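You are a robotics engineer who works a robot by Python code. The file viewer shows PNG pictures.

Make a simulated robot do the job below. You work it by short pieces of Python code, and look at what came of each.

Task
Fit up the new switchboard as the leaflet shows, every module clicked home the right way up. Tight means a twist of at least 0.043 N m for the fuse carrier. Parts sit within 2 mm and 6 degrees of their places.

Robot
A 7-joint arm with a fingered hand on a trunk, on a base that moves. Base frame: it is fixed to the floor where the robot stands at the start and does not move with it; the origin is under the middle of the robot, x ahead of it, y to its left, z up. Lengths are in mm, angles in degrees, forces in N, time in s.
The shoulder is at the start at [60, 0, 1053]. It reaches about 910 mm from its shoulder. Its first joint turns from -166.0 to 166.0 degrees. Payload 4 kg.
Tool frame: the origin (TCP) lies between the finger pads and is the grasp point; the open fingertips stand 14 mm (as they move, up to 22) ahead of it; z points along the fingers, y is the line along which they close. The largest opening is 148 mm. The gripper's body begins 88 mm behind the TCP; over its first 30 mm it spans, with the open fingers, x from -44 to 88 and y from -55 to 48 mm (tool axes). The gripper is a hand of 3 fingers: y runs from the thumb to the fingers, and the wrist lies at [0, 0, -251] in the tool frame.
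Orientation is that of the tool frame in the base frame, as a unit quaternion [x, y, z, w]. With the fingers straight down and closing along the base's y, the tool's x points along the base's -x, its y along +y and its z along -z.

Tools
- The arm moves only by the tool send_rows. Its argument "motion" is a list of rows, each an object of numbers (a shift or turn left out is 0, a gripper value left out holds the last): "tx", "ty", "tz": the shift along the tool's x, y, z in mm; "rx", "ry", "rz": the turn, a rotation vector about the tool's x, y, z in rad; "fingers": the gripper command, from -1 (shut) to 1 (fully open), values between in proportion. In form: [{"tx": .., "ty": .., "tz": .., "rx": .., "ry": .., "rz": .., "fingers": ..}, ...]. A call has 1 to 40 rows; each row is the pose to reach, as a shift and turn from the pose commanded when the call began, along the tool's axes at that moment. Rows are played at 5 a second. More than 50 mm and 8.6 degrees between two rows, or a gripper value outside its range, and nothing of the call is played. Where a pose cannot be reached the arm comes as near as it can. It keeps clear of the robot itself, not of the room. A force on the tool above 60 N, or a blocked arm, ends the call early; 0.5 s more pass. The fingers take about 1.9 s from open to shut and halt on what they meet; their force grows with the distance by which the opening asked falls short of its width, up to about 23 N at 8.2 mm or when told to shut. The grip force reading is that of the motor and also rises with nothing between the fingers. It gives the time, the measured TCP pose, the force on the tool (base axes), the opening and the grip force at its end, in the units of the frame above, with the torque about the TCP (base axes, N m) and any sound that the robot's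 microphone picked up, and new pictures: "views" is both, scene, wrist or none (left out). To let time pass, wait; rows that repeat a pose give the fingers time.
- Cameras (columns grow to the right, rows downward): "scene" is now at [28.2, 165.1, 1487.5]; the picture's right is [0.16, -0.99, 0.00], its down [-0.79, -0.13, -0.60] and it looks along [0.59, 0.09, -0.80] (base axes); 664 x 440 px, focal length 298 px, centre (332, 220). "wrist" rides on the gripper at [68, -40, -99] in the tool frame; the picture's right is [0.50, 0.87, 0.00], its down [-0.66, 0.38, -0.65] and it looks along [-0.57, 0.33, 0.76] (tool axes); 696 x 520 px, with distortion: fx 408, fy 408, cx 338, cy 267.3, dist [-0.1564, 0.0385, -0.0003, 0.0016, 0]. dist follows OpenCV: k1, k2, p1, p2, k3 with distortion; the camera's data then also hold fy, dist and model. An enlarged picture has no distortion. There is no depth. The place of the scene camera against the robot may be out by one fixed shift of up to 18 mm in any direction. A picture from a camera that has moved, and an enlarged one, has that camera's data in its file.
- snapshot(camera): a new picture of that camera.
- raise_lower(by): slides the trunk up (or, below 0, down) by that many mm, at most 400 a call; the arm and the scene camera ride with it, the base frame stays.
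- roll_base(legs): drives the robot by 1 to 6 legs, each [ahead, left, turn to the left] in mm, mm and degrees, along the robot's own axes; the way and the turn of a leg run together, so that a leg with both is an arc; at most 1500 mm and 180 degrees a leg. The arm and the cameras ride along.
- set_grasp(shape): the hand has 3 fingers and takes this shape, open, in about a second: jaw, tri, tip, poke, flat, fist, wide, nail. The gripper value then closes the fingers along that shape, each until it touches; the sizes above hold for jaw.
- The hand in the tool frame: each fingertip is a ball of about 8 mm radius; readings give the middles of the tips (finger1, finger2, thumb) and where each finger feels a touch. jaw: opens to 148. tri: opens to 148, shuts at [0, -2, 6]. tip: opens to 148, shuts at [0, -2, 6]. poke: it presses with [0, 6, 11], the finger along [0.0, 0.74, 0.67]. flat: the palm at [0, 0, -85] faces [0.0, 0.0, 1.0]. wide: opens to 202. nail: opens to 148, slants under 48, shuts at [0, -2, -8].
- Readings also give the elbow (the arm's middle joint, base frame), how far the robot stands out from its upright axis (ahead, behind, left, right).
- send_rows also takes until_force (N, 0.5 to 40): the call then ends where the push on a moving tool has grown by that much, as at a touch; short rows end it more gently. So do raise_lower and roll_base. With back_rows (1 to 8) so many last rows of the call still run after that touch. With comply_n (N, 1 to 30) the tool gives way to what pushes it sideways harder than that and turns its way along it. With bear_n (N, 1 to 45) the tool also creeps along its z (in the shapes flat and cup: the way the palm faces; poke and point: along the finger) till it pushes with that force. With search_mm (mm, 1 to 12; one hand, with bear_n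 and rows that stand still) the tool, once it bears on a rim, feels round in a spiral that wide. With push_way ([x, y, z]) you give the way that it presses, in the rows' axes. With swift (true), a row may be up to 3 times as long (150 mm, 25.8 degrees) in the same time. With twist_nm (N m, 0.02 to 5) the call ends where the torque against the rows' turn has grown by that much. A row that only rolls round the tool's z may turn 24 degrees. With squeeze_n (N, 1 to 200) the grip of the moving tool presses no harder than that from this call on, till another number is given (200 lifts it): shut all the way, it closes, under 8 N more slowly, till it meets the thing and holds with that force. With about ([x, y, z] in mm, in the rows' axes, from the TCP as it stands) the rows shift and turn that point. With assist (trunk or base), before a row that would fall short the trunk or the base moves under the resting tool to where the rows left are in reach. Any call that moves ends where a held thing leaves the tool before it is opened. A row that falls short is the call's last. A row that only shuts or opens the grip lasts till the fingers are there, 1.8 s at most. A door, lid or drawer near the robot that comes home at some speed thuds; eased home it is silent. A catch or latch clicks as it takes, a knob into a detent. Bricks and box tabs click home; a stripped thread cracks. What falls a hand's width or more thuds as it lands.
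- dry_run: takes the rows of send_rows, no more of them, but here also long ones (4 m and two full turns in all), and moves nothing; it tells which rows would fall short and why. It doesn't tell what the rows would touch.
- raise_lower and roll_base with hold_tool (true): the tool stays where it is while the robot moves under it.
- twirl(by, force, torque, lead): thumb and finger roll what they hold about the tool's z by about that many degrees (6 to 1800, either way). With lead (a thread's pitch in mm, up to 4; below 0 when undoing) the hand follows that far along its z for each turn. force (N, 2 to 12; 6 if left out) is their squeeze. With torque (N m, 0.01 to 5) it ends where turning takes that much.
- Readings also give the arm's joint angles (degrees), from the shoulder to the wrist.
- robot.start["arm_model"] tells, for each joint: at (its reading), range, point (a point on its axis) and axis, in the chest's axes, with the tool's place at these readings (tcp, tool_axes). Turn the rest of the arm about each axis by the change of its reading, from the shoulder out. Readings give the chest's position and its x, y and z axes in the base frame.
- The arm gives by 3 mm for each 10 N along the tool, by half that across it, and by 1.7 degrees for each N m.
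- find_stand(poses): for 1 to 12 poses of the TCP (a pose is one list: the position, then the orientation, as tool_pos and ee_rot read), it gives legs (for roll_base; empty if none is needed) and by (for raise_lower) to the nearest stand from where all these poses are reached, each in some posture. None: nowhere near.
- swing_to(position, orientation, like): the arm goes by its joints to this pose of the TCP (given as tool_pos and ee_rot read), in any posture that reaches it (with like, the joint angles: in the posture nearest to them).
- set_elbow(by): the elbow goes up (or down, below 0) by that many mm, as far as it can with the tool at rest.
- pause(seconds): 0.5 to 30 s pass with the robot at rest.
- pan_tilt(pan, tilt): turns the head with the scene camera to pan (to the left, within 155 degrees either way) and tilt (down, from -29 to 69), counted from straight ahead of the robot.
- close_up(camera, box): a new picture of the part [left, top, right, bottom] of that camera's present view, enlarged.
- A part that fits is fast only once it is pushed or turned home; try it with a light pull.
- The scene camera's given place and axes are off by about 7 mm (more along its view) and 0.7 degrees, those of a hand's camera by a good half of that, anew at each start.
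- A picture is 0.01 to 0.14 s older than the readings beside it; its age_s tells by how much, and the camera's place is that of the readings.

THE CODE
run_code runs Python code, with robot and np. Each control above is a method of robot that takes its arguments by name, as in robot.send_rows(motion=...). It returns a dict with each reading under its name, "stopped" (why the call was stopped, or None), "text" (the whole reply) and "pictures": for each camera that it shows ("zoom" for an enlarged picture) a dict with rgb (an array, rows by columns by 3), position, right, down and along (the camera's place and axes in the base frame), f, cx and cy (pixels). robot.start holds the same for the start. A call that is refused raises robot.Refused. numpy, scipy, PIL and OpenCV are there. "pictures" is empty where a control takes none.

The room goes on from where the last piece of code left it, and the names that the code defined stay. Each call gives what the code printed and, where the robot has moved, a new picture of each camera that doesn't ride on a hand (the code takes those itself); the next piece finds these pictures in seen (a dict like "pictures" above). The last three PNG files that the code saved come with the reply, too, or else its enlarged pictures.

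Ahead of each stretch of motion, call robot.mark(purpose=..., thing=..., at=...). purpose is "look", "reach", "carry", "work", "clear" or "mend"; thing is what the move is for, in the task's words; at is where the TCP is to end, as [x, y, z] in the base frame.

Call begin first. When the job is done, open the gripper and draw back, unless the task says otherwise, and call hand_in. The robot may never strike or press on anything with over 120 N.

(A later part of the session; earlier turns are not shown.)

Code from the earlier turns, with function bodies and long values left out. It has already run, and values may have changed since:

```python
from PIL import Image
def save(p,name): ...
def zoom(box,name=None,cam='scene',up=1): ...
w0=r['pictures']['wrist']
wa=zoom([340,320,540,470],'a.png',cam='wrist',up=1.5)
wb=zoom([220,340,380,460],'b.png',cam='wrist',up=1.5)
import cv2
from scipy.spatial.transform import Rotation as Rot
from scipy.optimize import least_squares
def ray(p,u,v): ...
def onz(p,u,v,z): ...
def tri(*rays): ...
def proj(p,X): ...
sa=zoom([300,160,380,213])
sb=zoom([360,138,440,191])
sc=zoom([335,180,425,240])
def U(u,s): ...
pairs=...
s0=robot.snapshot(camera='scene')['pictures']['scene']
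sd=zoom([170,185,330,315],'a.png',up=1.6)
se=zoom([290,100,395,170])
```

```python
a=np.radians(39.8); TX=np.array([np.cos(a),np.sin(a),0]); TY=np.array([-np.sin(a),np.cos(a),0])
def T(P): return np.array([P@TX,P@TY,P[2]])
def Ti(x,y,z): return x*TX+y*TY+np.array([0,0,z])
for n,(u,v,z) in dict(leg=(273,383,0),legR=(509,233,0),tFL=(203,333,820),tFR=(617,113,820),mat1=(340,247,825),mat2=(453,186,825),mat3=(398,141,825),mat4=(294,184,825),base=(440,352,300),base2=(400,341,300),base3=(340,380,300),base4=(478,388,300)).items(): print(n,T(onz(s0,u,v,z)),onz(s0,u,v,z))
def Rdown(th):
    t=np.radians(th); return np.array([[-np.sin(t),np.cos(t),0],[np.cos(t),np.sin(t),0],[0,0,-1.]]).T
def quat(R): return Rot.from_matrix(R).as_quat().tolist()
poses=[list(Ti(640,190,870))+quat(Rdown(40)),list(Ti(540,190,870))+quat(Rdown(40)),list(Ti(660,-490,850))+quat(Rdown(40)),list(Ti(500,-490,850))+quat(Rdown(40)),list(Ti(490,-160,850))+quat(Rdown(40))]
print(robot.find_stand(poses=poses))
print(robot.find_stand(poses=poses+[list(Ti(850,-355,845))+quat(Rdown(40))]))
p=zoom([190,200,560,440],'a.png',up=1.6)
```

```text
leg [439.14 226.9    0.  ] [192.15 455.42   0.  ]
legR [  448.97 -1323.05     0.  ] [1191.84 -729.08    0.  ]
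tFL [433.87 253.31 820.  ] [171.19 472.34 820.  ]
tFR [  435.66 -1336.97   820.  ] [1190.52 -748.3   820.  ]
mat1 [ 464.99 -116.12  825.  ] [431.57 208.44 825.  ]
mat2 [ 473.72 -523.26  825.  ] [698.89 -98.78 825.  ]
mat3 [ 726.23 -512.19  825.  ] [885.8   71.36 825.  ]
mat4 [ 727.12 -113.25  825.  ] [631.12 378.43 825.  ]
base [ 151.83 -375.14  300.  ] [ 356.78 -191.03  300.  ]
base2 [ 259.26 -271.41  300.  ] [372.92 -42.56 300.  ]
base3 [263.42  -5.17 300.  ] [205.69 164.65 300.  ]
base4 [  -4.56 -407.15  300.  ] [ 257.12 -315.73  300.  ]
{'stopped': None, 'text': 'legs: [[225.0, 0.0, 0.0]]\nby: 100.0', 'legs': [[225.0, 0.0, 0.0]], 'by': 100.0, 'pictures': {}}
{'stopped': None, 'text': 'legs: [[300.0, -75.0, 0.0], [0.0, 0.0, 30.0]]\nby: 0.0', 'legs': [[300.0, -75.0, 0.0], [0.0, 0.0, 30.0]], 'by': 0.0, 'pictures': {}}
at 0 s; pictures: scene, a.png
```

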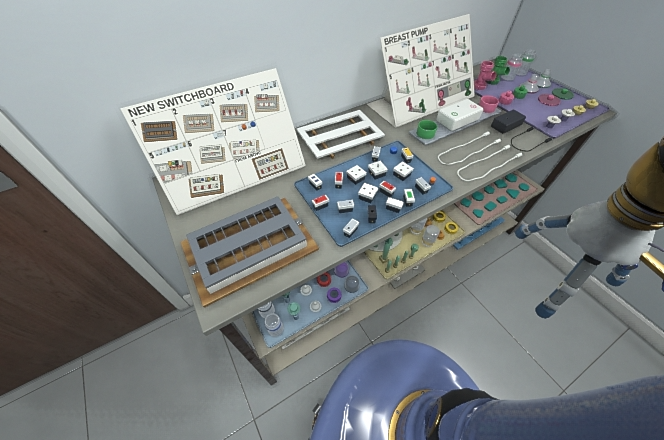

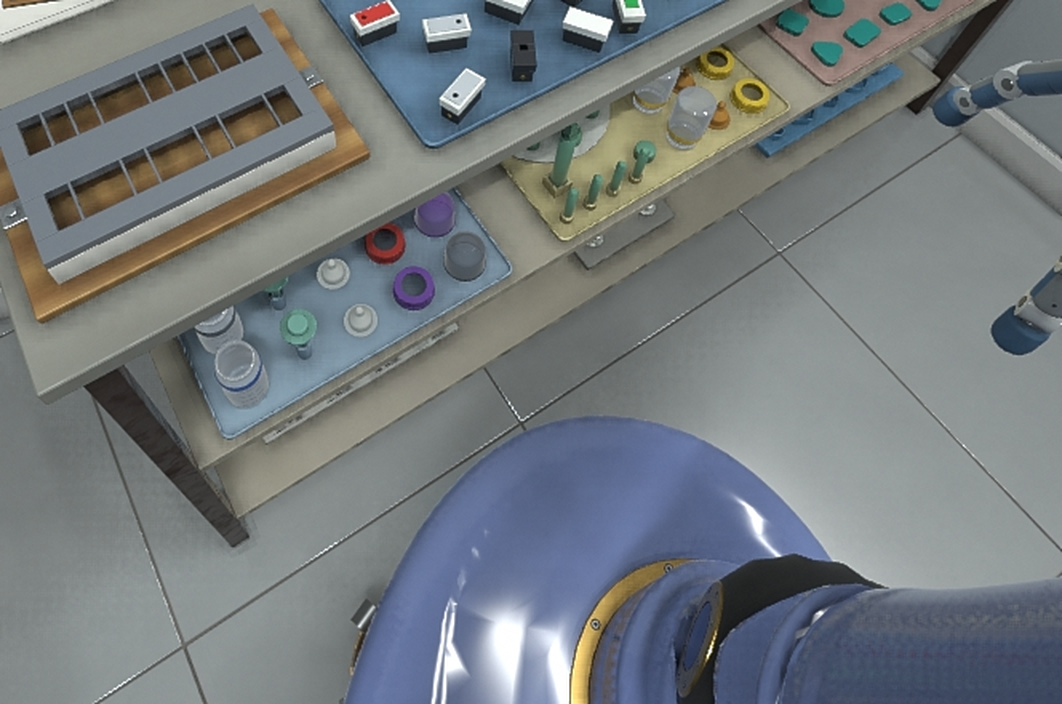

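```python
goal=Ti(115,-190,0); phi=np.radians(39.8)
M=np.array([[np.sin(phi),-(1-np.cos(phi))],[1-np.cos(phi),np.sin(phi)]])/phi
al=np.linalg.solve(M,goal[:2]); print(goal,al)
robot.mark(purpose='reach',thing='socket module',at=[float(v) for v in Ti(425,-349,1130)])
r=robot.roll_base(legs=[[float(al[0]),float(al[1]),39.8]]); print(r['text'])
r=robot.raise_lower(by=70); print(r['text'])
```

```text
[209.97 -72.36   0.  ] [ 176.33 -142.36]
t: 2.4
tool_pos: [549.0, 11.0, 1063.3]
ee_rot: [-0.344, 0.939, 0.0, 0.0]
contact_force: [0.9, 0.6, 0.2]
moment: [0.01, 0.04, 0.0]
grip_width: 147.8
finger_force: 0.0
shape: jaw
fingertips: [[70.4, 40.8, 5.8], [-71.3, 41.5, 6.3], [0.6, -82.4, 5.9]]
joint angles: [20.1, -9.7, -10.9, 119.5, -1.9, 70.0, -120.2]
elbow: [239.8, -43.2, 1391.0]
trunk travel left (down, up): [-488.0, 102.0]
robot x, y, heading: [211.2, -63.7, 40.2]
stands out: [393.0, 345.0, 337.0, 322.0]
chest position: [210.2, -67.2, 1050.9]
chest axes: [[0.7627, 0.6467, -0.0001], [-0.6467, 0.7627, 0.0002], [0.0002, 0.0, 1.0]]
head pan, tilt: [9.1, 53.4]
t: 3.8
tool_pos: [549.6, 12.0, 1132.1]
ee_rot: [-0.343, 0.939, 0.0, 0.0]
contact_force: [-0.4, 0.4, 0.5]
moment: [0.01, -0.01, 0.02]
grip_width: 147.8
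finger_force: 0.0
shape: jaw
fingertips: [[70.4, 40.8, 5.8], [-71.3, 41.5, 6.3], [0.6, -82.4, 5.9]]
joint angles: [20.0, -9.7, -11.0, 119.6, -2.0, 69.9, -120.1]
elbow: [236.2, -42.5, 1459.8]
trunk travel left (down, up): [-558.0, 32.0]
robot x, y, heading: [210.9, -63.7, 40.2]
stands out: [393.0, 345.0, 338.0, 322.0]
chest position: [209.9, -68.6, 1122.3]
chest axes: [[0.7632, 0.6462, 0.0], [-0.6462, 0.7632, -0.0001], [-0.0001, 0.0001, 1.0]]
head pan, tilt: [9.1, 53.4]
at 4 s; pictures: scene
```

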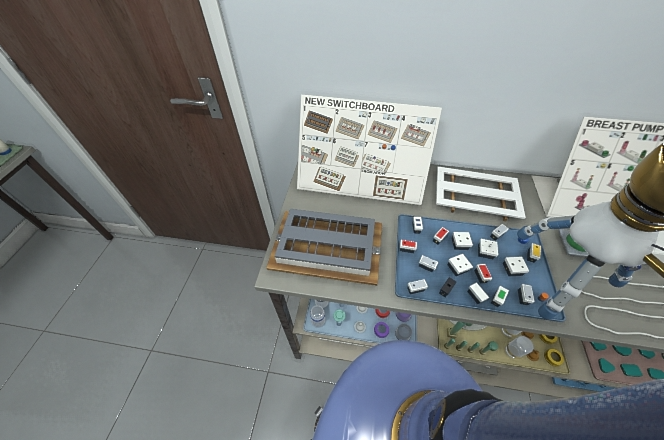

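```python
st1=r
s1=robot.snapshot(camera='scene')['pictures']['scene']
z1=zoom([262,202,388,290],'a.png',up=1.6)
z2=zoom([392,208,490,300],'b.png',up=1.6)
z3=zoom([460,215,560,315],'c.png',up=1.6)
print({k:v for k,v in s1.items() if k!='rgb'}); print(z1['rgb'].shape,z1['f'],z2['rgb'].shape,z2['f'],z3['rgb'].shape,z3['f'])
```

```text
{'position': array([ 123.8,   76.7, 1557.5]), 'right': array([ 0.76, -0.65,  0.  ]), 'down': array([-0.52, -0.61, -0.6 ]), 'along': array([ 0.39,  0.45, -0.8 ]), 'f': 298.0, 'cx': 332.0, 'cy': 220.0, 'age_s': 0.047}
(440, 664, 3) 1489.9 (440, 664, 3) 1425.1 (440, 664, 3) 1311.1
at 4 s; pictures: a.png, b.png, c.png
```

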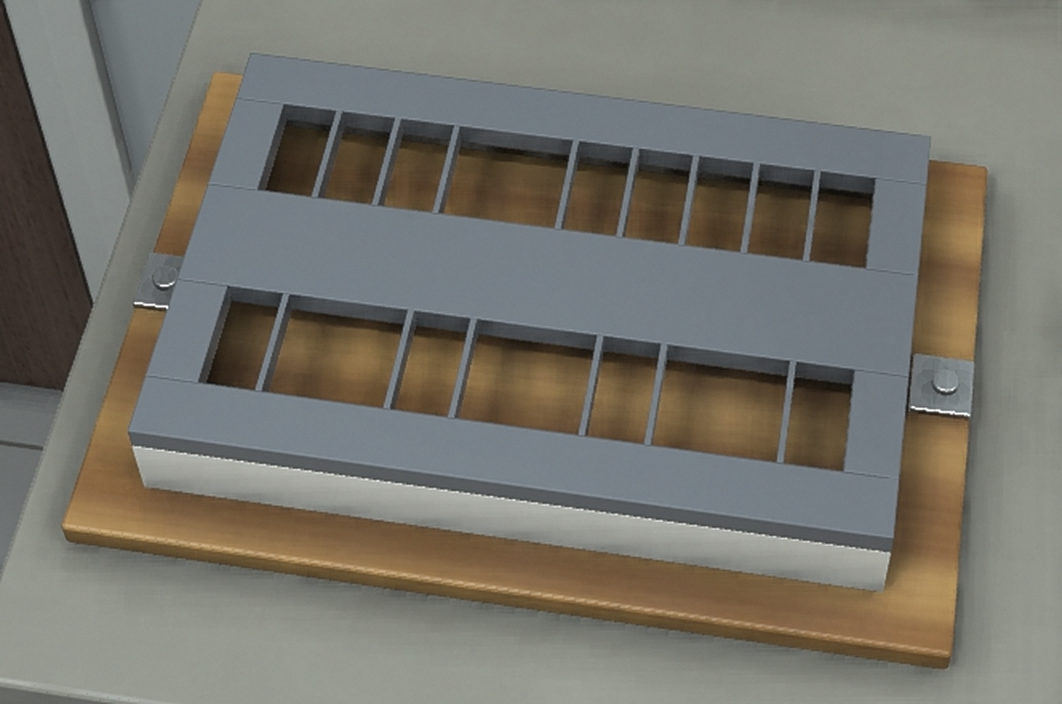

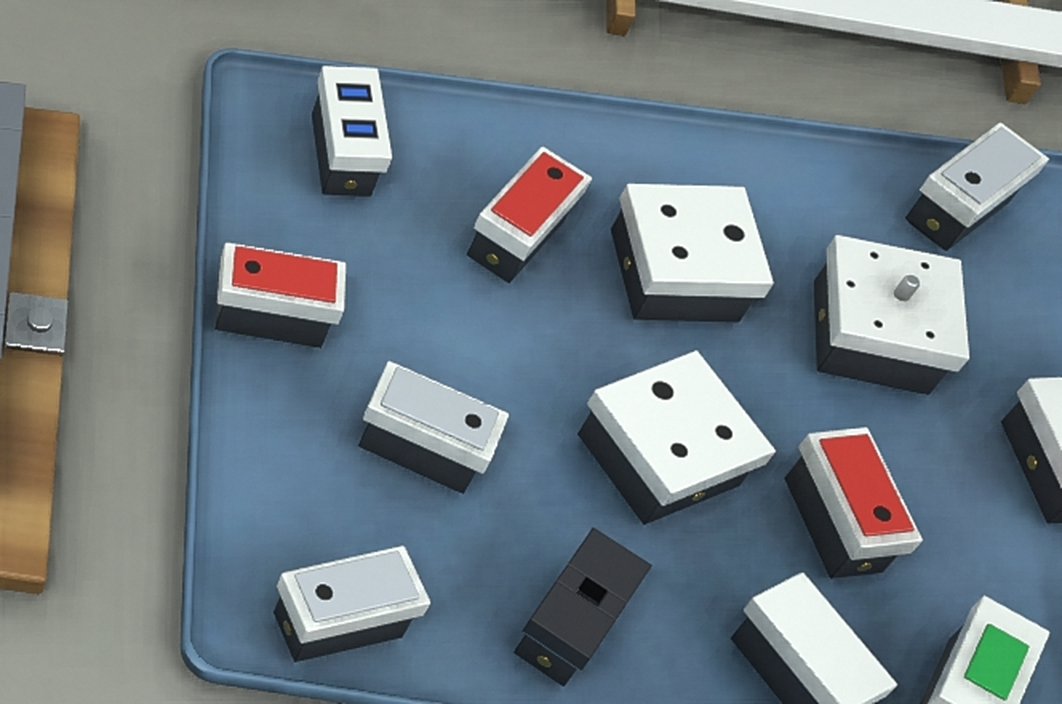

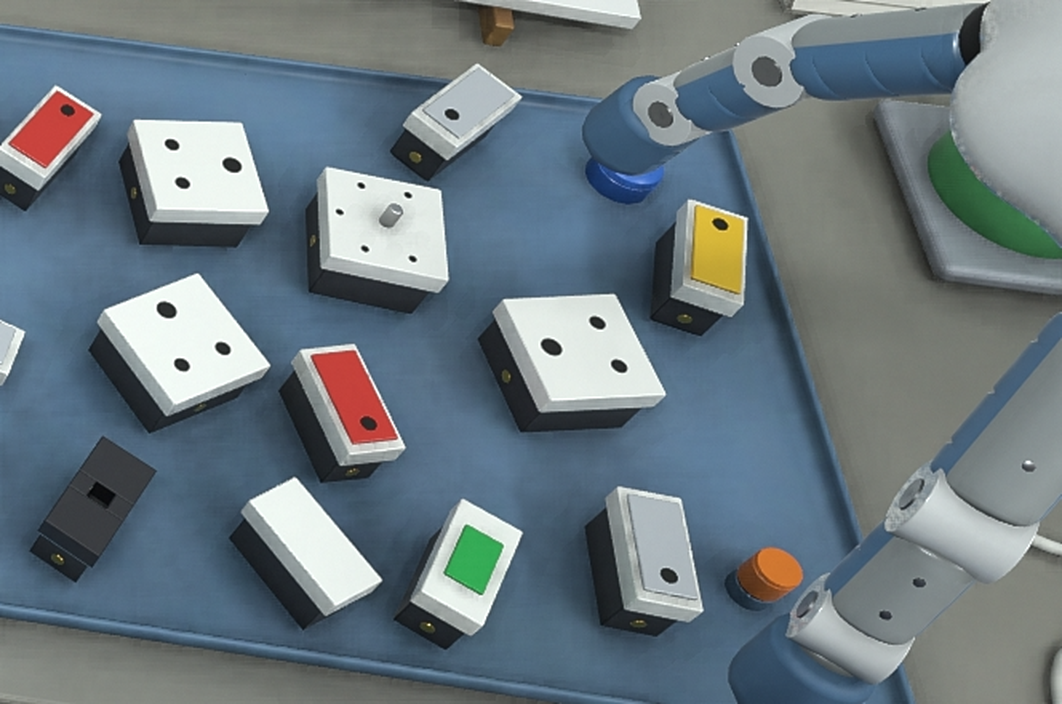

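```python
w1=robot.snapshot(camera='wrist')['pictures']['wrist']; save(w1,'a.png')
z4=zoom([428,160,534,226],'b.png',up=1.6)
z5=zoom([365,165,415,205],'c.png',up=1.6)
```

```text
at 4 s; pictures: a.png, b.png, c.png
```

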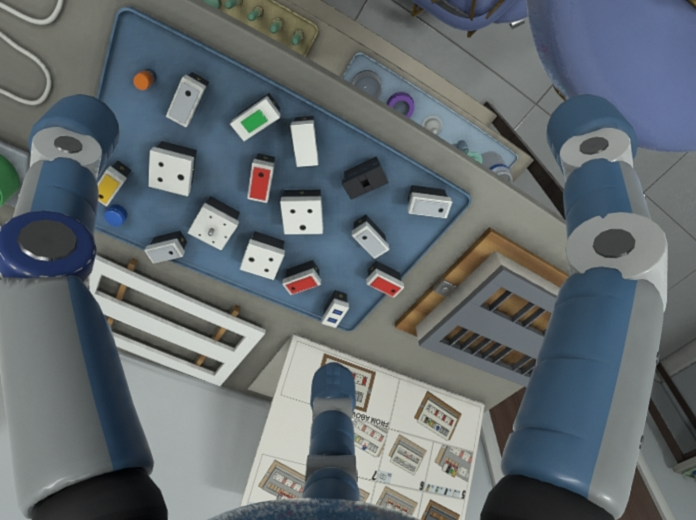

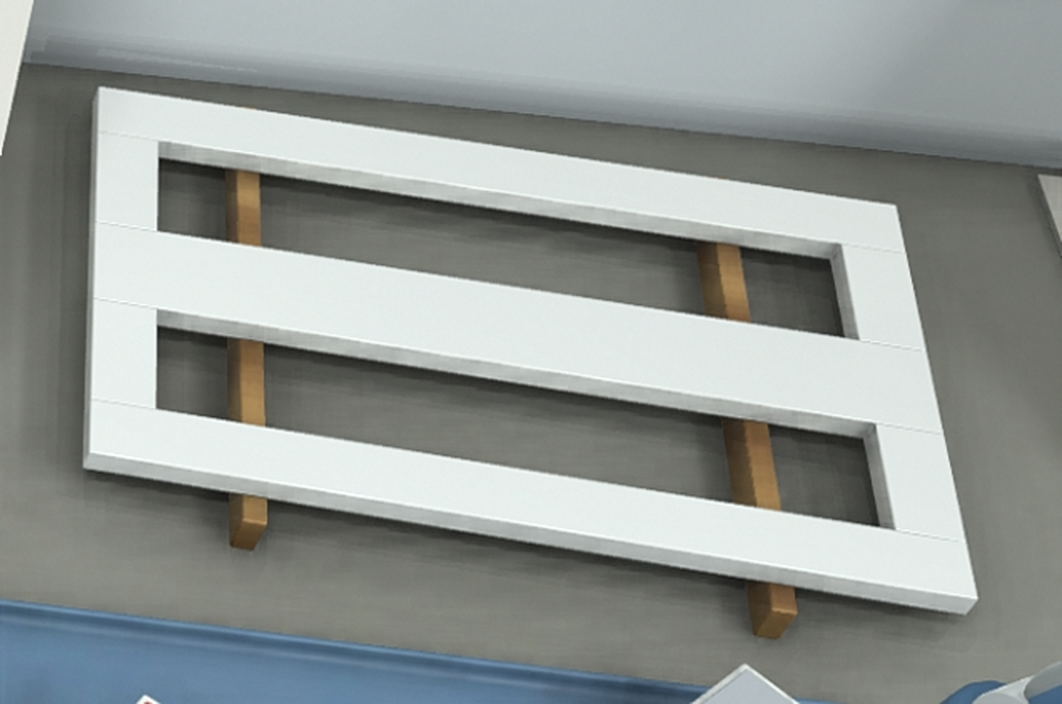

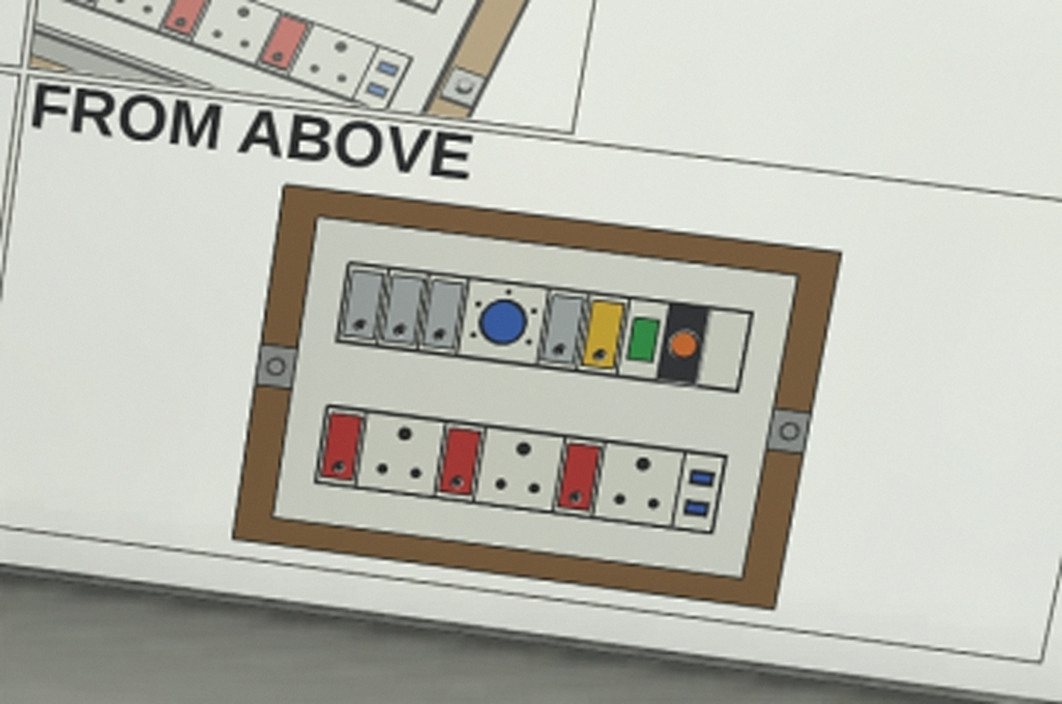

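```python
def pose_of(r): return np.array(r['tool_pos'],float), Rot.from_quat(r['ee_rot']).as_matrix()
def camR(p): return np.array([p['right'],p['down'],p['along']],float).T
for r_,w_ in ((robot.start,w0),(st1,w1)):
    P,R=pose_of(r_); print(R.T@(w_['position']-P), Rot.from_matrix(R.T@camR(w_)).as_rotvec(degrees=True), r_['ee_rot'])
wz1=zoom([90,50,290,200],'a.png',cam='wrist',up=1.5)
wz2=zoom([260,105,460,255],'b.png',cam='wrist',up=1.5)
wz3=zoom([230,190,430,340],cam='wrist')
wz4=zoom([90,140,290,290],cam='wrist')
wz5=zoom([385,220,570,390],'c.png',cam='wrist',up=1.5)
wz6=zoom([80,245,280,395],cam='wrist')
import os; print(os.cpu_count())
```

```text
[ 67.1 -39.6 -98.4] [-36.99 -21.3   57.36] [0.0, 1.0, 0.0, 0.0]
[  67.91  -39.28 -101.2 ] [-36.93 -21.32  57.29] [-0.343, 0.939, 0.0, 0.0]
2
at 4 s; pictures: a.png, b.png, c.png
```

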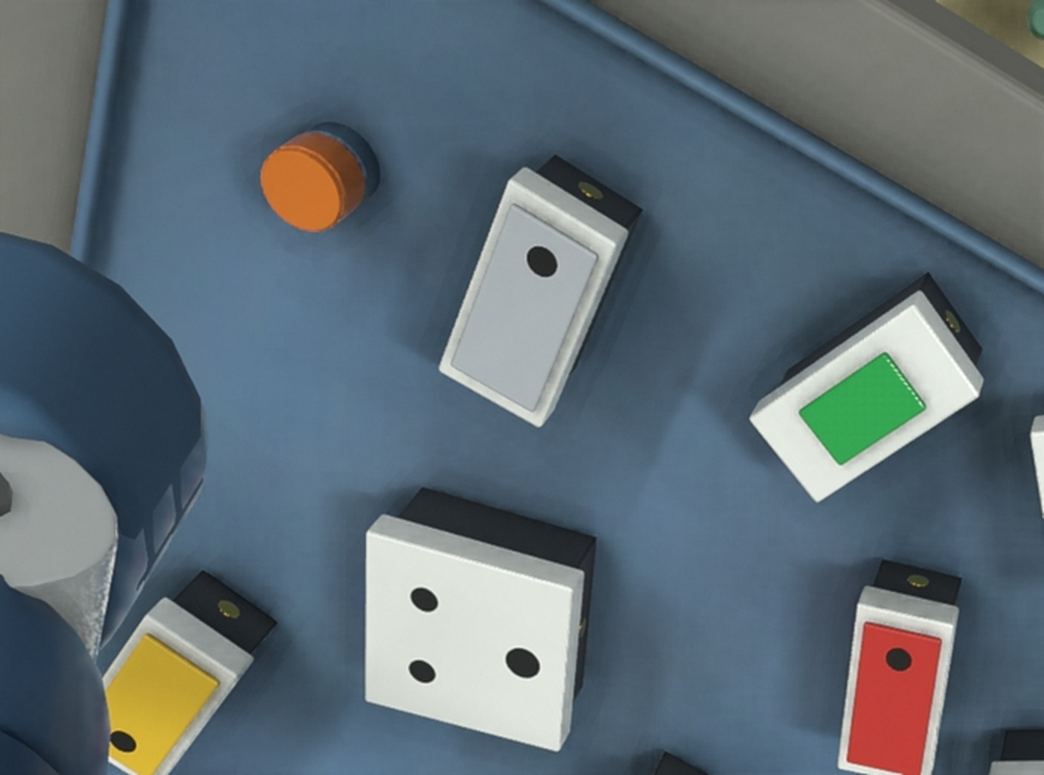

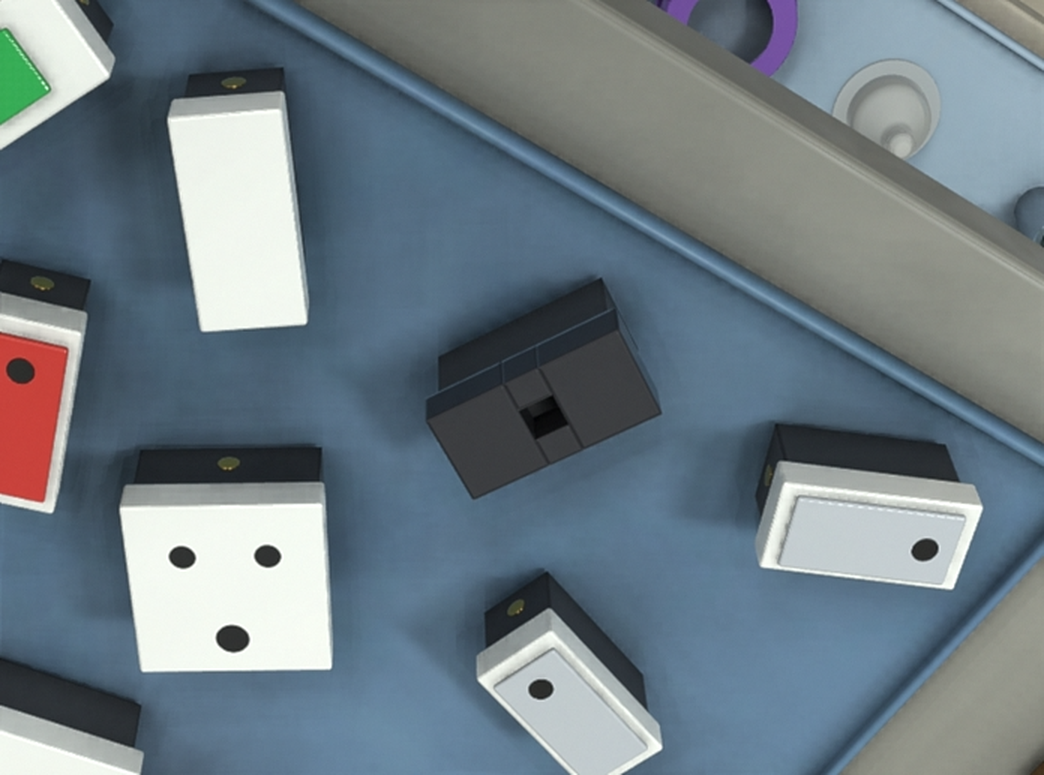

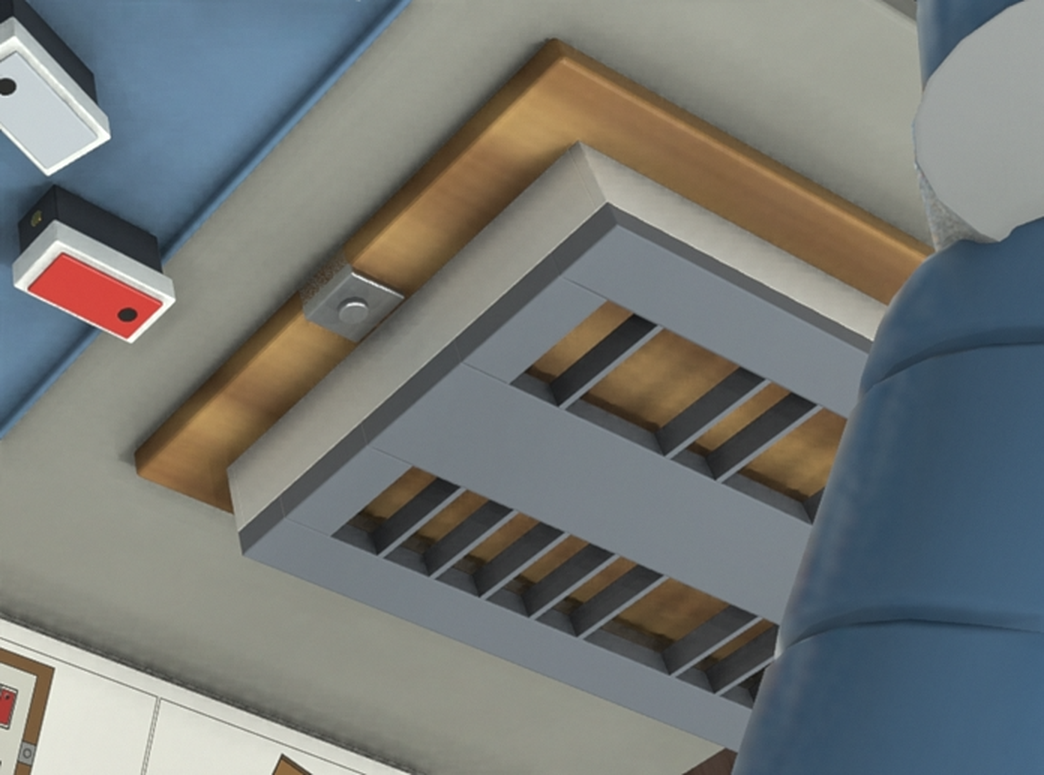

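```python
import time
from scipy.ndimage import map_coordinates, gaussian_filter
from PIL import ImageDraw
def Rz(d):
    t=np.radians(d);c,s=np.cos(t),np.sin(t);return np.array([[c,-s,0],[s,c,0],[0,0,1.]])
def box_edges(lo,hi):
    E=[]
    for ax in range(3):
        o=[i for i in range(3) if i!=ax]
        for a_ in (0,1):
            for b_ in (0,1):
                p=np.zeros(3);p[o[0]]=(lo,hi)[a_][o[0]];p[o[1]]=(lo,hi)[b_][o[1]]
                q=p.copy();p[ax]=lo[ax];q[ax]=hi[ax];E.append([p,q])
    return np.array(E)
def rect(x0,x1,y0,y1,z): return np.array([[[x0,y0,z],[x1,y0,z]],[[x1,y0,z],[x1,y1,z]],[[x1,y1,z],[x0,y1,z]],[[x0,y1,z],[x0,y0,z]]],float)
def circ(x,y,z,r,n=10):
    t=np.linspace(0,2*np.pi,n+1);rr=r/np.cos(np.pi/n);P=np.stack([x+rr*np.cos(t),y+rr*np.sin(t),0*t+z],1);return np.stack([P[:-1],P[1:]],1)
def hits(o,X,lo,hi):
    d=X-o
    with np.errstate(divide='ignore',invalid='ignore'):
        t1=(lo-o)/d;t2=(hi-o)/d
    tn=np.minimum(t1,t2).max(1);tf=np.maximum(t1,t2).min(1)
    return (tn<tf)&(tn<1)&(tf>0)
def edge_search(img,uv,n,rng):
    t=np.stack([-n[:,1],n[:,0]],1); s=np.arange(-rng-1,rng+1.01,0.5)
    prof=0
    for k in (-2,-1,0,1,2):
        P=uv[:,None,:]+s[None,:,None]*n[:,None,:]+k*t[:,None,:]
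        prof=prof+np.stack([map_coordinates(img[...,c],[P[...,1],P[...,0]],order=1,mode='nearest') for c in range(3)],-1)/5
    g=np.linalg.norm(prof[:,2:]-prof[:,:-2],axis=-1); s=s[1:-1]
    pk=np.zeros_like(g); pk[:,1:-1]=np.where((g[:,1:-1]>=g[:,2:])&(g[:,1:-1]>=g[:,:-2]),g[:,1:-1],0)
    w=np.sqrt(pk)*np.exp(-0.5*(s/(0.6*rng))**2)
    i=np.clip(w.argmax(1),1,len(s)-2); j=np.arange(len(i))
    a,b,c=g[j,i-1],g[j,i],g[j,i+1]; den=a-2*b+c
    off=np.where(den<-1e-6,0.5*(a-c)/np.where(den<-1e-6,den,-1),0)*0.5
    return s[i]+np.clip(off,-.5,.5), pk[j,i]
def prep(p):
    if 'img' not in p: p['img']=gaussian_filter(p['rgb'].astype(np.float32),(0.7,0.7,0))
    return p['img']
def corrected(p,c6,shift=np.zeros(3),stand=None):
    R=camR(p); q={k:v for k,v in p.items()}
    pos=p['position']+R@c6[:3]+shift; R2=R@Rot.from_rotvec(np.radians(c6[3:])).as_matrix()
    if stand is not None:
        Rs=Rot.from_rotvec(np.radians(stand[3:])).as_matrix(); R2=Rs@R2; pos=pos+stand[:3]
    q['position']=pos;q['right'],q['down'],q['along']=R2.T
    return q
def samples(cam,E,occ,rng,step=2.5,thr=4,mask=None,nomargin=False):
    # E [n,2,3] world ; occ: list of (P,R,lo,hi)
    ei=[];tt=[]
    for i,e in enumerate(E):
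        L=np.linalg.norm(e[1]-e[0]); k=max(1,int(L/step)); m=min(0.5,1.2/max(L,1e-6))
        ts=[0.5] if k==1 else np.linspace(m,1-m,k)
        ei+= [i]*len(ts); tt+=list(ts)
    ei=np.array(ei);tt=np.array(tt)
    X=E[ei,0]+(E[ei,1]-E[ei,0])*tt[:,None]
    ok=((X-cam['position'])@cam['along'])>20
    for P,R,lo,hi in occ:
        ok&=~hits(R.T@(cam['position']-P),(X-P)@R,lo+0.08,hi-0.08)
    uv=proj(cam,X); d=proj(cam,X+0.01*(E[ei,1]-E[ei,0]))-uv; d/=np.linalg.norm(d,axis=1)[:,None]+1e-12
    n=np.stack([-d[:,1],d[:,0]],1); H,W=cam['rgb'].shape[:2]
    ok&=(uv[:,0]>rng+2)&(uv[:,0]<W-rng-3)&(uv[:,1]>rng+2)&(uv[:,1]<H-rng-3)
    if mask is not None: ok&=mask(X,uv)
    ei,tt,uv,n=ei[ok],tt[ok],uv[ok],n[ok]
    if len(ei)==0: return None
    off,g=edge_search(prep(cam),uv,n,rng); k=g>thr
    if k.sum()==0: return None
    return dict(ei=ei[k],tt=tt[k],q=(uv+off[:,None]*n)[k],n=n[k],g=g[k])
def sres(cam,E,S):
    X=E[S['ei'],0]+(E[S['ei'],1]-E[S['ei'],0])*S['tt'][:,None]
    return ((proj(cam,X)-S['q'])*S['n']).sum(1)
def overlay(cam,Es,name,up=1.5,pts=None):
    im=Image.fromarray(cam['rgb']); im=im.resize((int(im.width*up),int(im.height*up)),Image.LANCZOS); dr=ImageDraw.Draw(im)
    for E in Es:
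        for e in E:
            X=e[0]+(e[1]-e[0])*np.linspace(0,1,6)[:,None]
            if (((X-cam['position'])@cam['along'])<20).any(): continue
            uv=(proj(cam,X)+0.5)*up-0.5; dr.line([tuple(x) for x in uv],fill=(255,0,255),width=1)
    if pts is not None:
        for x in (np.array(pts)+0.5)*up-0.5: dr.ellipse([x[0]-1,x[1]-1,x[0]+1,x[1]+1],fill=(0,255,0))
    im.save(name)
# corners listed as: two corners of the 'up' end first
picks={'usb':(z2,[(323,66),(378,68),(392,158),(333,158)]),
'r1':(z2,[(346,262),(345,311),(219,291),(224,243)]),
'r2':(z2,[(526,248),(475,218),(543,147),(592,177)]),
's1':(z2,[(745,186),(774,282),(648,281),(627,184)]),
'g1':(z2,[(1001,123),(1049,158),(977,213),(928,177)]),
'dim':(z2,[(837,333),(835,236),(961,260),(970,359)]),
'g2':(z2,[(365,406),(388,361),(510,414),(490,461)]),
's2':(z2,[(594,390),(698,351),(775,451),(667,493)]),
'r3':(z2,[(805,433),(866,427),(922,539),(857,546)]),
'g3':(z2,[(404,546),(431,602),(301,630),(279,574)]),
'fuse':(z2,[(593,528),(651,566),(589,656),(528,617)]),
'blank':(z3,[(246,503),(295,478),(382,580),(331,607)]),
'green':(z3,[(464,499),(523,533),(481,624),(420,588)]),
'g4':(z3,[(617,487),(680,492),(704,611),(638,605)]),
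's3':(z3,[(549,399),(504,299),(614,294),(666,393)]),
'yel':(z3,[(746,305),(684,285),(688,200),(748,218)])}
init={}
for n,(p,c) in picks.items():
    C=np.array([onz(p,U(u,1.6),U(v,1.6),850) for u,v in c]); up=(C[0]+C[1]-C[2]-C[3])/2
    init[n]=np.r_[C.mean(0)[:2],np.degrees(np.arctan2(up[1],up[0]))]
    print(n,init[n],np.linalg.norm(up).round(1),((np.linalg.norm(C[0]-C[1])+np.linalg.norm(C[2]-C[3]))/2).round(1))
```

```text
usb [652.54 303.25  45.55] 43.4 21.8
r1 [574.12 272.59 -51.45] 44.7 21.2
r2 [ 672.1   234.44 -175.75] 45.3 20.7
s1 [705.16 185.17 -41.53] 44.9 42.5
g1 [813.23 130.88  -5.76] 43.7 20.7
dim [737.34 121.23 125.68] 44.9 42.9
g2 [572.92 201.1  110.7 ] 44.6 21.3
s2 [634.7  142.67  71.06] 42.9 44.1
r3 [659.94  87.93  56.72] 42.9 22.5
g3 [498.43 177.13 -27.92] 45.3 20.5
fuse [557.15 125.07   7.46] 42.8 21.5
blank [599.93  64.82  75.7 ] 43.3 22.9
green [636.44  23.98  10.85] 42.8 21.3
g4 [691.27 -16.94  37.3 ] 45.4 22.2
s3 [745.98  42.53 142.36] 43.9 42.4
yel [ 823.99   29.85 -154.4 ] 42.4 22.0
at 4 s; pictures: none, as the robot has not moved
```

```python
for p in (sa,sb,sc,sd,se): p['kind']='S';p['shot']='s0';p['stand']=0
for p in (wa,wb): p['kind']='W';p['shot']='w0';p['stand']=0
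for p in (z1,z2,z3,z4): p['kind']='S';p['shot']='s1';p['stand']=1
for p in (wz1,wz2,wz3,wz4,wz5,wz6): p['kind']='W';p['shot']='w1';p['stand']=1
obs={'r1':[(sa,222,542),(wa,867,433),(z2,252,267),(wz5,127,315)],
'g2':[(sa,661,561),(wa,616,363),(z2,473,421),(wz2,540,689)],
'r2':[(sa,519,184),(wa,498,556),(z2,555,173)],
's2':[(sa,855,378),(wa,388,421),(z2,662,390),(wz2,232,638)],
's1':[(sa,789,131),(wa,300,544),(z2,733,233)],
'g3':[(sc,163,563),(wa,823,196),(z2,324,592),(wz2,924,549)],
'r3':[(sc,662,89),(wa,151,379),(z2,882,513),(wz1,898,659)],
'g4':[(sb,877,623),(wb,502,296),(z3,669,575),(wz1,541,261)],
'yel':[(sb,614,153),(wb,445,638),(z3,720,224),(wz1,123,741)],
's3':[(sb,544,425),(z3,551,347),(wz1,522,663)],
'g1':[(sb,211,194),(z3,451,114)]}
class Par:
    def __init__(s): s.v={};s.prior={}
    def add(s,k,v,sig=None,mu=None):
        s.v[k]=np.array(v,float).ravel()
        if sig is not None: s.prior[k]=(np.array(s.v[k] if mu is None else mu,float).copy(),np.ones(len(s.v[k]))*sig)
    def solve(s,keys,fun,loss='linear',nfev=30,f_scale=1.):
        idx=np.cumsum([0]+[len(s.v[k]) for k in keys])
        def setx(x):
            for k,a,b in zip(keys,idx[:-1],idx[1:]): s.v[k]=x[a:b].copy()
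        x0=np.concatenate([s.v[k] for k in keys])
        def f(dx):
            setx(x0+dx); r=fun()
            if loss!='linear': r=np.sign(r)*f_scale*np.sqrt(np.log1p((r/f_scale)**2))
            return np.concatenate([r]+[(s.v[k]-s.prior[k][0])/s.prior[k][1] for k in keys if k in s.prior])
        o=least_squares(f,np.zeros(len(x0)),max_nfev=nfev,method='lm' if False else 'trf',x_scale='jac'); f(o.x)
        try:
            C=np.linalg.inv(o.jac.T@o.jac); s.sd={k:np.sqrt(np.diag(C))[a:b] for k,a,b in zip(keys,idx[:-1],idx[1:])}
        except Exception: pass
        return o
PR=Par()
PR.add('cW',np.zeros(6),[3,3,3,.4,.4,.4]); PR.add('cS',np.zeros(6),[10,10,12,.6,.6,.6])
for k in ('s0','w0','s1','w1'): PR.add('n_'+k,np.zeros(6),[.7,.7,.7,.06,.06,.06])
def C(p,PR=PR):
    n=PR.v.get('n_'+p['shot'])
    return corrected(p,PR.v['c'+p['kind']],stand=n)
for n in obs: PR.add('p_'+n,np.r_[init[n][:2],850])
def f():
    r=[]
    for n,os_ in obs.items():
        for p,u,v in os_:
            s=1.6 if p['kind']=='S' else 1.5
            r+=list((proj(C(p),PR.v['p_'+n])[0]-[U(u,s),U(v,s)])/0.6)
    return np.array(r)
o=PR.solve(list(PR.v),f); print(np.sqrt(np.mean(f()**2)))
for k in PR.v: print(k,PR.v[k],PR.sd[k])
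```

```text
0.2910186342314255
cW [ 0.16 -1.42 -0.93  0.06  0.09 -0.13] [2.72 2.57 2.61 0.18 0.25 0.26]
cS [-1.99 -1.99 -2.13  1.32 -0.42  0.09] [2.36 2.61 4.04 0.15 0.21 0.25]
n_s0 [-0.13 -0.32 -0.03 -0.03  0.01 -0.  ] [0.66 0.65 0.65 0.05 0.05 0.05]
n_w0 [ 0.05  0.41  0.26  0.02 -0.02  0.01] [0.65 0.65 0.62 0.05 0.06 0.05]
n_s1 [-0.11  0.33  0.04  0.04  0.    0.  ] [0.65 0.66 0.65 0.05 0.05 0.05]
n_w1 [ 0.19 -0.43 -0.27 -0.03  0.   -0.  ] [0.65 0.65 0.61 0.06 0.06 0.05]
p_r1 [578.91 304.88 853.7 ] [3.37 2.33 4.65]
p_g2 [588.39 211.1  853.34] [3.32 2.16 4.44]
p_r2 [699.05 258.12 853.15] [4.32 2.65 4.67]
p_s2 [651.1  175.29 851.01] [3.77 2.4  4.43]
p_s1 [729.02 198.22 850.83] [4.5  2.7  4.61]
p_g3 [497.53 202.69 853.73] [2.69 1.85 4.41]
p_r3 [665.75  97.38 852.38] [3.85 2.57 4.34]
p_g4 [693.47  -4.98 851.62] [4.07 3.   4.31]
p_yel [850.54  54.95 851.45] [5.51 3.36 4.67]
p_s3 [749.44  69.92 849.95] [4.54 2.94 4.46]
p_g1 [816.87 153.38 853.47] [5.83 3.07 5.09]
at 4 s; pictures: none, as the robot has not moved
```

```python
WIDE=('s1','s2','s3','dim'); SW=('r1','r2','r3','g1','g2','g3','g4','yel')
PR.add('mz',[851.]); PR.add('msh',[21.8,44,44,9,19,41,38,31]) # Wn,Ww,L,Hf,bwn,bww,bl,H
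PR.add('rock',[16,36,1.5,12,2.7]); PR.add('sock',[11.5,3.3,8.5,-8,2.5])
def mod_local(n):
    Wn,Ww,L,Hf,bn,bw,bl,H=PR.v['msh']; W,b=(Ww,bw) if n in WIDE else (Wn,bn)
    B=[(np.array([-W/2,-L/2,-Hf]),np.array([W/2,L/2,0])),(np.array([-b/2,-bl/2,-H]),np.array([b/2,bl/2,-Hf]))]
    be=box_edges(*B[1]); be=be[~((be[:,0,2]==-Hf)&(be[:,1,2]==-Hf))]
    E=[box_edges(*B[0]),be]
    if n in SW:
        rw,rl,rh,dy,dr=PR.v['rock']; E+=[rect(-rw/2,rw/2,-rl/2,rl/2,rh),circ(0,-dy,rh,dr)]
    if n in ('s1','s2','s3'):
        by,br,sx,sy,sr=PR.v['sock']; E+=[circ(0,by,0,br),circ(sx,sy,0,sr),circ(-sx,sy,0,sr)]
    return np.concatenate(E),B
def mod_pose(n):
    x,y,th=PR.v['m_'+n]; return np.array([x,y,PR.v['mz'][0]]),Rz(th-90)
def mod_world(n):
    E,B=mod_local(n);P,R=mod_pose(n); return E@R.T+P,[(P,R,lo,hi) for lo,hi in B]
for n,(p,c) in picks.items():
    Cn=np.array([onz(C(p),U(u,1.6),U(v,1.6),851) for u,v in c]); up=(Cn[0]+Cn[1]-Cn[2]-Cn[3])/2; sd_=Cn[1]+Cn[2]-Cn[0]-Cn[3]
    th=np.degrees(np.arctan2(up[1],up[0])); PR.add('m_'+n,np.r_[Cn.mean(0)[:2],th])
# board
BACK=[1,1,1,2,1,1,1,1,1]; FRONT=[1,2,1,2,1,2,1]
Cb=np.array([onz(C(z1),U(u,1.6),U(v,1.6),862) for u,v in [(250,53),(931,136),(893,537),(129,432)]]); print(Cb)
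Cs=np.array([onz(C(z1),U(u,1.6),U(v,1.6),862) for u,v in [(284,104),(875,179),(867,268),(259,190),(226,286),(853,370),(843,471),(199,382)]]); 
up=(Cb[0]+Cb[1]-Cb[2]-Cb[3])/2; th=np.degrees(np.arctan2(up[1],up[0])); print(th,(Cs-Cb.mean(0))@Rz(th-90),(Cb-Cb.mean(0))@Rz(th-90))
w=[onz(C(wz5),U(u,1.5),U(v,1.5),862) for u,v in [(617,224),(243,554)]]; print(w, tri(ray(C(wz5),U(617,1.5),U(224,1.5)),ray(C(z1),U(893,1.6),U(537,1.6))), tri(ray(C(wz5),U(243,1.5),U(554,1.5)),ray(C(z1),U(931,1.6),U(136,1.6))))
overlay(C(wz2),[mod_world(n)[0] for n in picks],'a.png')
```

```text
[[403.45 614.88 862.  ]
 [571.86 415.82 862.  ]
 [442.19 306.11 862.  ]
 [273.89 504.01 862.  ]]
40.3950633307479 [[-111.53   62.92    0.  ]
 [ 111.5    61.5     0.  ]
 [ 112.06   21.28    0.  ]
 [-111.04   21.98   -0.  ]
 [-112.32  -21.4     0.  ]
 [ 111.02  -22.39    0.  ]
 [ 111.34  -62.84    0.  ]
 [-111.48  -61.93    0.  ]] [[-130.37   85.46    0.  ]
 [ 130.37   84.72    0.  ]
 [ 129.89  -85.13    0.  ]
 [-129.89  -85.06    0.  ]]
[array([439.16, 308.51, 862.  ]), array([569.3 , 418.02, 862.  ])] (array([440.17, 304.64, 866.07]), [0.1888580489866322, 0.1888580489865775]) (array([569.13, 413.81, 865.61]), [0.38515283599997413, 0.3851528359999239])
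at 4 s; pictures: a.png
```

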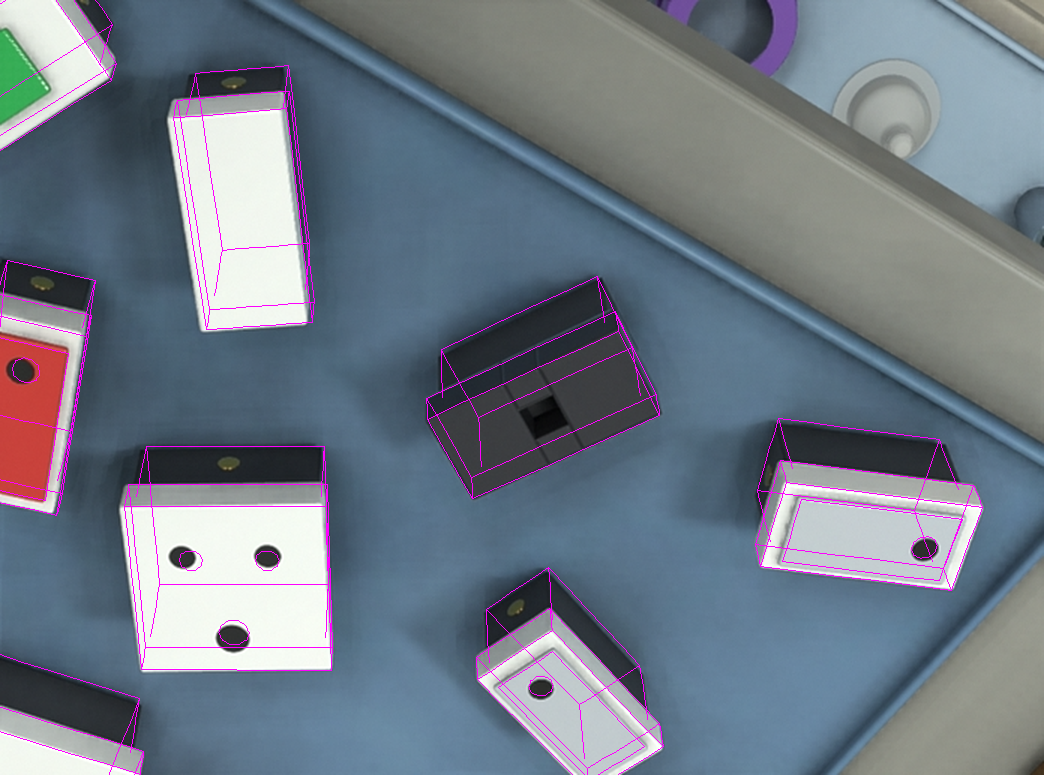

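```python
Cb=np.array([onz(C(z1),U(u,1.6),U(v,1.6),866) for u,v in [(250,53),(931,136),(893,537),(129,432)]])
PR.add('board',np.r_[Cb.mean(0),40.4]); PR.add('bsh',[259,169,22.3,1.6,40.2,42,9]) # FW,FL,pitch,divider,slot length,row offset,plate thickness
def slots():
    FW,FL,u,t,sl,ry,th=PR.v['bsh']; out={}
    for nm,row,y in (('B',BACK,ry),('F',FRONT,-ry)):
        x=-5*u
        for i,k in enumerate(row): out[nm+str(i+1)]=(x+k*u/2,y,k*u-t,sl); x+=k*u
    return out
def board_local():
    FW,FL,u,t,sl,ry,th=PR.v['bsh']
    E=[rect(-FW/2,FW/2,-FL/2,FL/2,0)]+[rect(x-w/2,x+w/2,y-l/2,y+l/2,0) for x,y,w,l in slots().values()]
    return np.concatenate(E)
def board_pose():
    b=PR.v['board']; return b[:3].copy(),Rz(b[3]-90)
def board_world():
    P,R=board_pose(); return board_local()@R.T+P
Cc=np.array([tri(ray(C(z4),U(a[0],1.6),U(a[1],1.6)),ray(C(se),U(b[0],1.6),U(b[1],1.6)))[0] for a,b in [((98,87),(70,287)),((896,206),(704,98)),((977,596),(955,348)),((85,452),(277,574))]]); print(Cc)
up=(Cc[0]+Cc[1]-Cc[2]-Cc[3])/2; th=np.degrees(np.arctan2(up[1],up[0])); print((Cc-Cc.mean(0))@Rz(th-90))
Cw=np.array([onz(C(z4),U(u,1.6),U(v,1.6),Cc[:,2].mean()) for u,v in [(158,141),(843,245),(860,340),(157,230),(156,309),(875,423),(894,529),(156,409)]]); print((Cw-Cc.mean(0))@Rz(th-90))
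PR.add('cover',np.r_[Cc.mean(0),th])
```

```text
[[ 925.44  447.74  839.2 ]
 [1085.9   233.51  836.28]
 [ 947.5   129.34  832.81]
 [ 781.32  343.52  839.94]]
[[-133.82   86.78    2.14]
 [ 133.82   88.75   -0.78]
 [ 135.5   -84.46   -4.24]
 [-135.5   -91.07    2.88]]
[[-112.42   65.21    0.  ]
 [ 113.26   63.39    0.  ]
 [ 112.78   18.1     0.  ]
 [-112.66   20.01    0.  ]
 [-112.9   -18.21    0.  ]
 [ 112.43  -19.54    0.  ]
 [ 111.95  -65.18    0.  ]
 [-112.78  -64.11    0.  ]]
at 4 s; pictures: none, as the robot has not moved
```

```python
PR.add('csh',[265,174,225,45,42,8])
def cover_local():
    W,L,ww,wl,ry,th=PR.v['csh']
    o=box_edges(np.array([-W/2,-L/2,-th]),np.array([W/2,L/2,0]))
    E=[o]+[rect(-ww/2,ww/2,y-wl/2,y+wl/2,z) for y in (ry,-ry) for z in (0,-th)]
    B=[(np.array([-W/2,a,-th]),np.array([W/2,b,0])) for a,b in ((-L/2,-ry-wl/2),(-ry+wl/2,ry-wl/2),(ry+wl/2,L/2))]+[(np.array([a,-L/2,-th]),np.array([b,L/2,0])) for a,b in ((-W/2,-ww/2),(ww/2,W/2))]
    return np.concatenate(E),B
def cover_world():
    c=PR.v['cover'];P,R=c[:3],Rz(c[3]-90);E,B=cover_local(); return E@R.T+P,[(P,R,lo,hi) for lo,hi in B]
def world(n):
    if n=='board': return board_world(),[]
    if n=='cover': return cover_world()
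    return mod_world(n)
MODS=list(picks)
def polymask(polys,s):
    from matplotlib.path import Path
    return lambda X,uv: ~np.any([Path(np.array(p)/s).contains_points(uv) for p in polys],0)
def pmask(polys,s):
    def m(X,uv):
        ok=np.ones(len(uv),bool)
        for p in polys:
            p=(np.array(p)/s).astype(np.float32); ok&=np.array([cv2.pointPolygonTest(p,(float(a),float(b)),False)<0 for a,b in uv])
        return ok
    return m
wz5['mask']=pmask([[(900,0),(905,260),(850,380),(725,775),(1100,775),(1100,0)]],1.5)
wz1['mask']=pmask([[(0,220),(220,380),(115,660),(115,775),(0,775)]],1.5)
wb['mask']=pmask([[(590,120),(880,120),(880,775),(560,775)]],1.5)
wa['mask']=pmask([[(0,190),(100,250),(100,775),(0,775)],[(1044,100),(950,250),(810,775),(1044,775)]],1.5)
VIEWS=[(p,MODS) for p in (sa,sb,sc,wa,wb,z2,z3,wz1,wz2,wz3,wz4)]+[(p,['board']) for p in (sd,z1,wz5)]+[(p,['cover']) for p in (se,z4,wz6)]
def collect(views,rng_mm,step=2.5):
    W={n:world(n) for n in set(sum([list(o) for _,o in views],[]))}; allocc=sum([W[n][1] for n in W],[]); out=[]
    for p,objs in views:
        cam=C(p); prep(p); cam['img']=p['img']; L=[]
        for n in objs:
            E=W[n][0]; dist=(E.reshape(-1,3).mean(0)-cam['position'])@cam['along']
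            if dist<30: continue
            sc_=cam['f']/dist
            S=samples(cam,E,allocc,max(1.5,rng_mm*sc_),step=step*(2.5 if n in('board','cover') else 1),mask=p.get('mask'))
            if S is not None and len(S['ei'])>8: S['sc']=sc_; L.append((n,S))
        out.append((p,L))
    return out
def resid(col,sig=0.25):
    W={}; r=[]
    for p,L in col:
        cam=C(p)
        for n,S in L:
            if n not in W: W[n]=world(n)[0]
            r.append(sres(cam,W[n],S)/S['sc']/sig)
    return np.concatenate(r)
keys=[k for k in PR.v if not k.startswith('p_')]
t0=time.time()
for rng in (2.0,1.2,0.8):
    col=collect(VIEWS,rng); o=PR.solve(keys,lambda:resid(col),loss='c',nfev=6); rr=resid(col)*0.25; print(rng,len(rr),np.median(abs(rr)),time.time()-t0)
for k in keys: print(k,PR.v[k],PR.sd[k])
overlay(C(wz2),[mod_world(n)[0] for n in picks],'a.png'); overlay(C(z1),[board_world()],'b.png'); overlay(C(wz6),[cover_world()[0]],'c.png')
```

```text
2.0 15976 0.33943441910116456 34.66246438026428
1.2 15651 0.24629406117182473 56.48101782798767
0.8 15129 0.18180105377963998 75.41678023338318
cW [ 0.26 -1.4  -0.73  0.05  0.09 -0.14] [2.72 2.57 2.61 0.18 0.25 0.26]
cS [-2.   -1.98 -2.05  1.32 -0.42  0.1 ] [2.36 2.61 4.04 0.15 0.21 0.25]
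n_s0 [-0.13 -0.33 -0.03 -0.03  0.01 -0.  ] [0.66 0.65 0.65 0.05 0.05 0.05]
n_w0 [ 0.01  0.55  0.29  0.03 -0.02  0.01] [0.65 0.65 0.62 0.05 0.06 0.05]
n_s1 [-0.15  0.34 -0.05  0.04  0.01  0.  ] [0.65 0.66 0.65 0.05 0.05 0.05]
n_w1 [ 0.11 -0.36 -0.32 -0.03  0.01  0.01] [0.65 0.65 0.61 0.06 0.06 0.05]
Traceback (most recent call last):
  File "code19", line 54, in <module>
    for k in keys: print(k,PR.v[k],PR.sd[k])
                                   ~~~~~^^^
KeyError: 'mz'
at 4 s; pictures: none, as the robot has not moved
```

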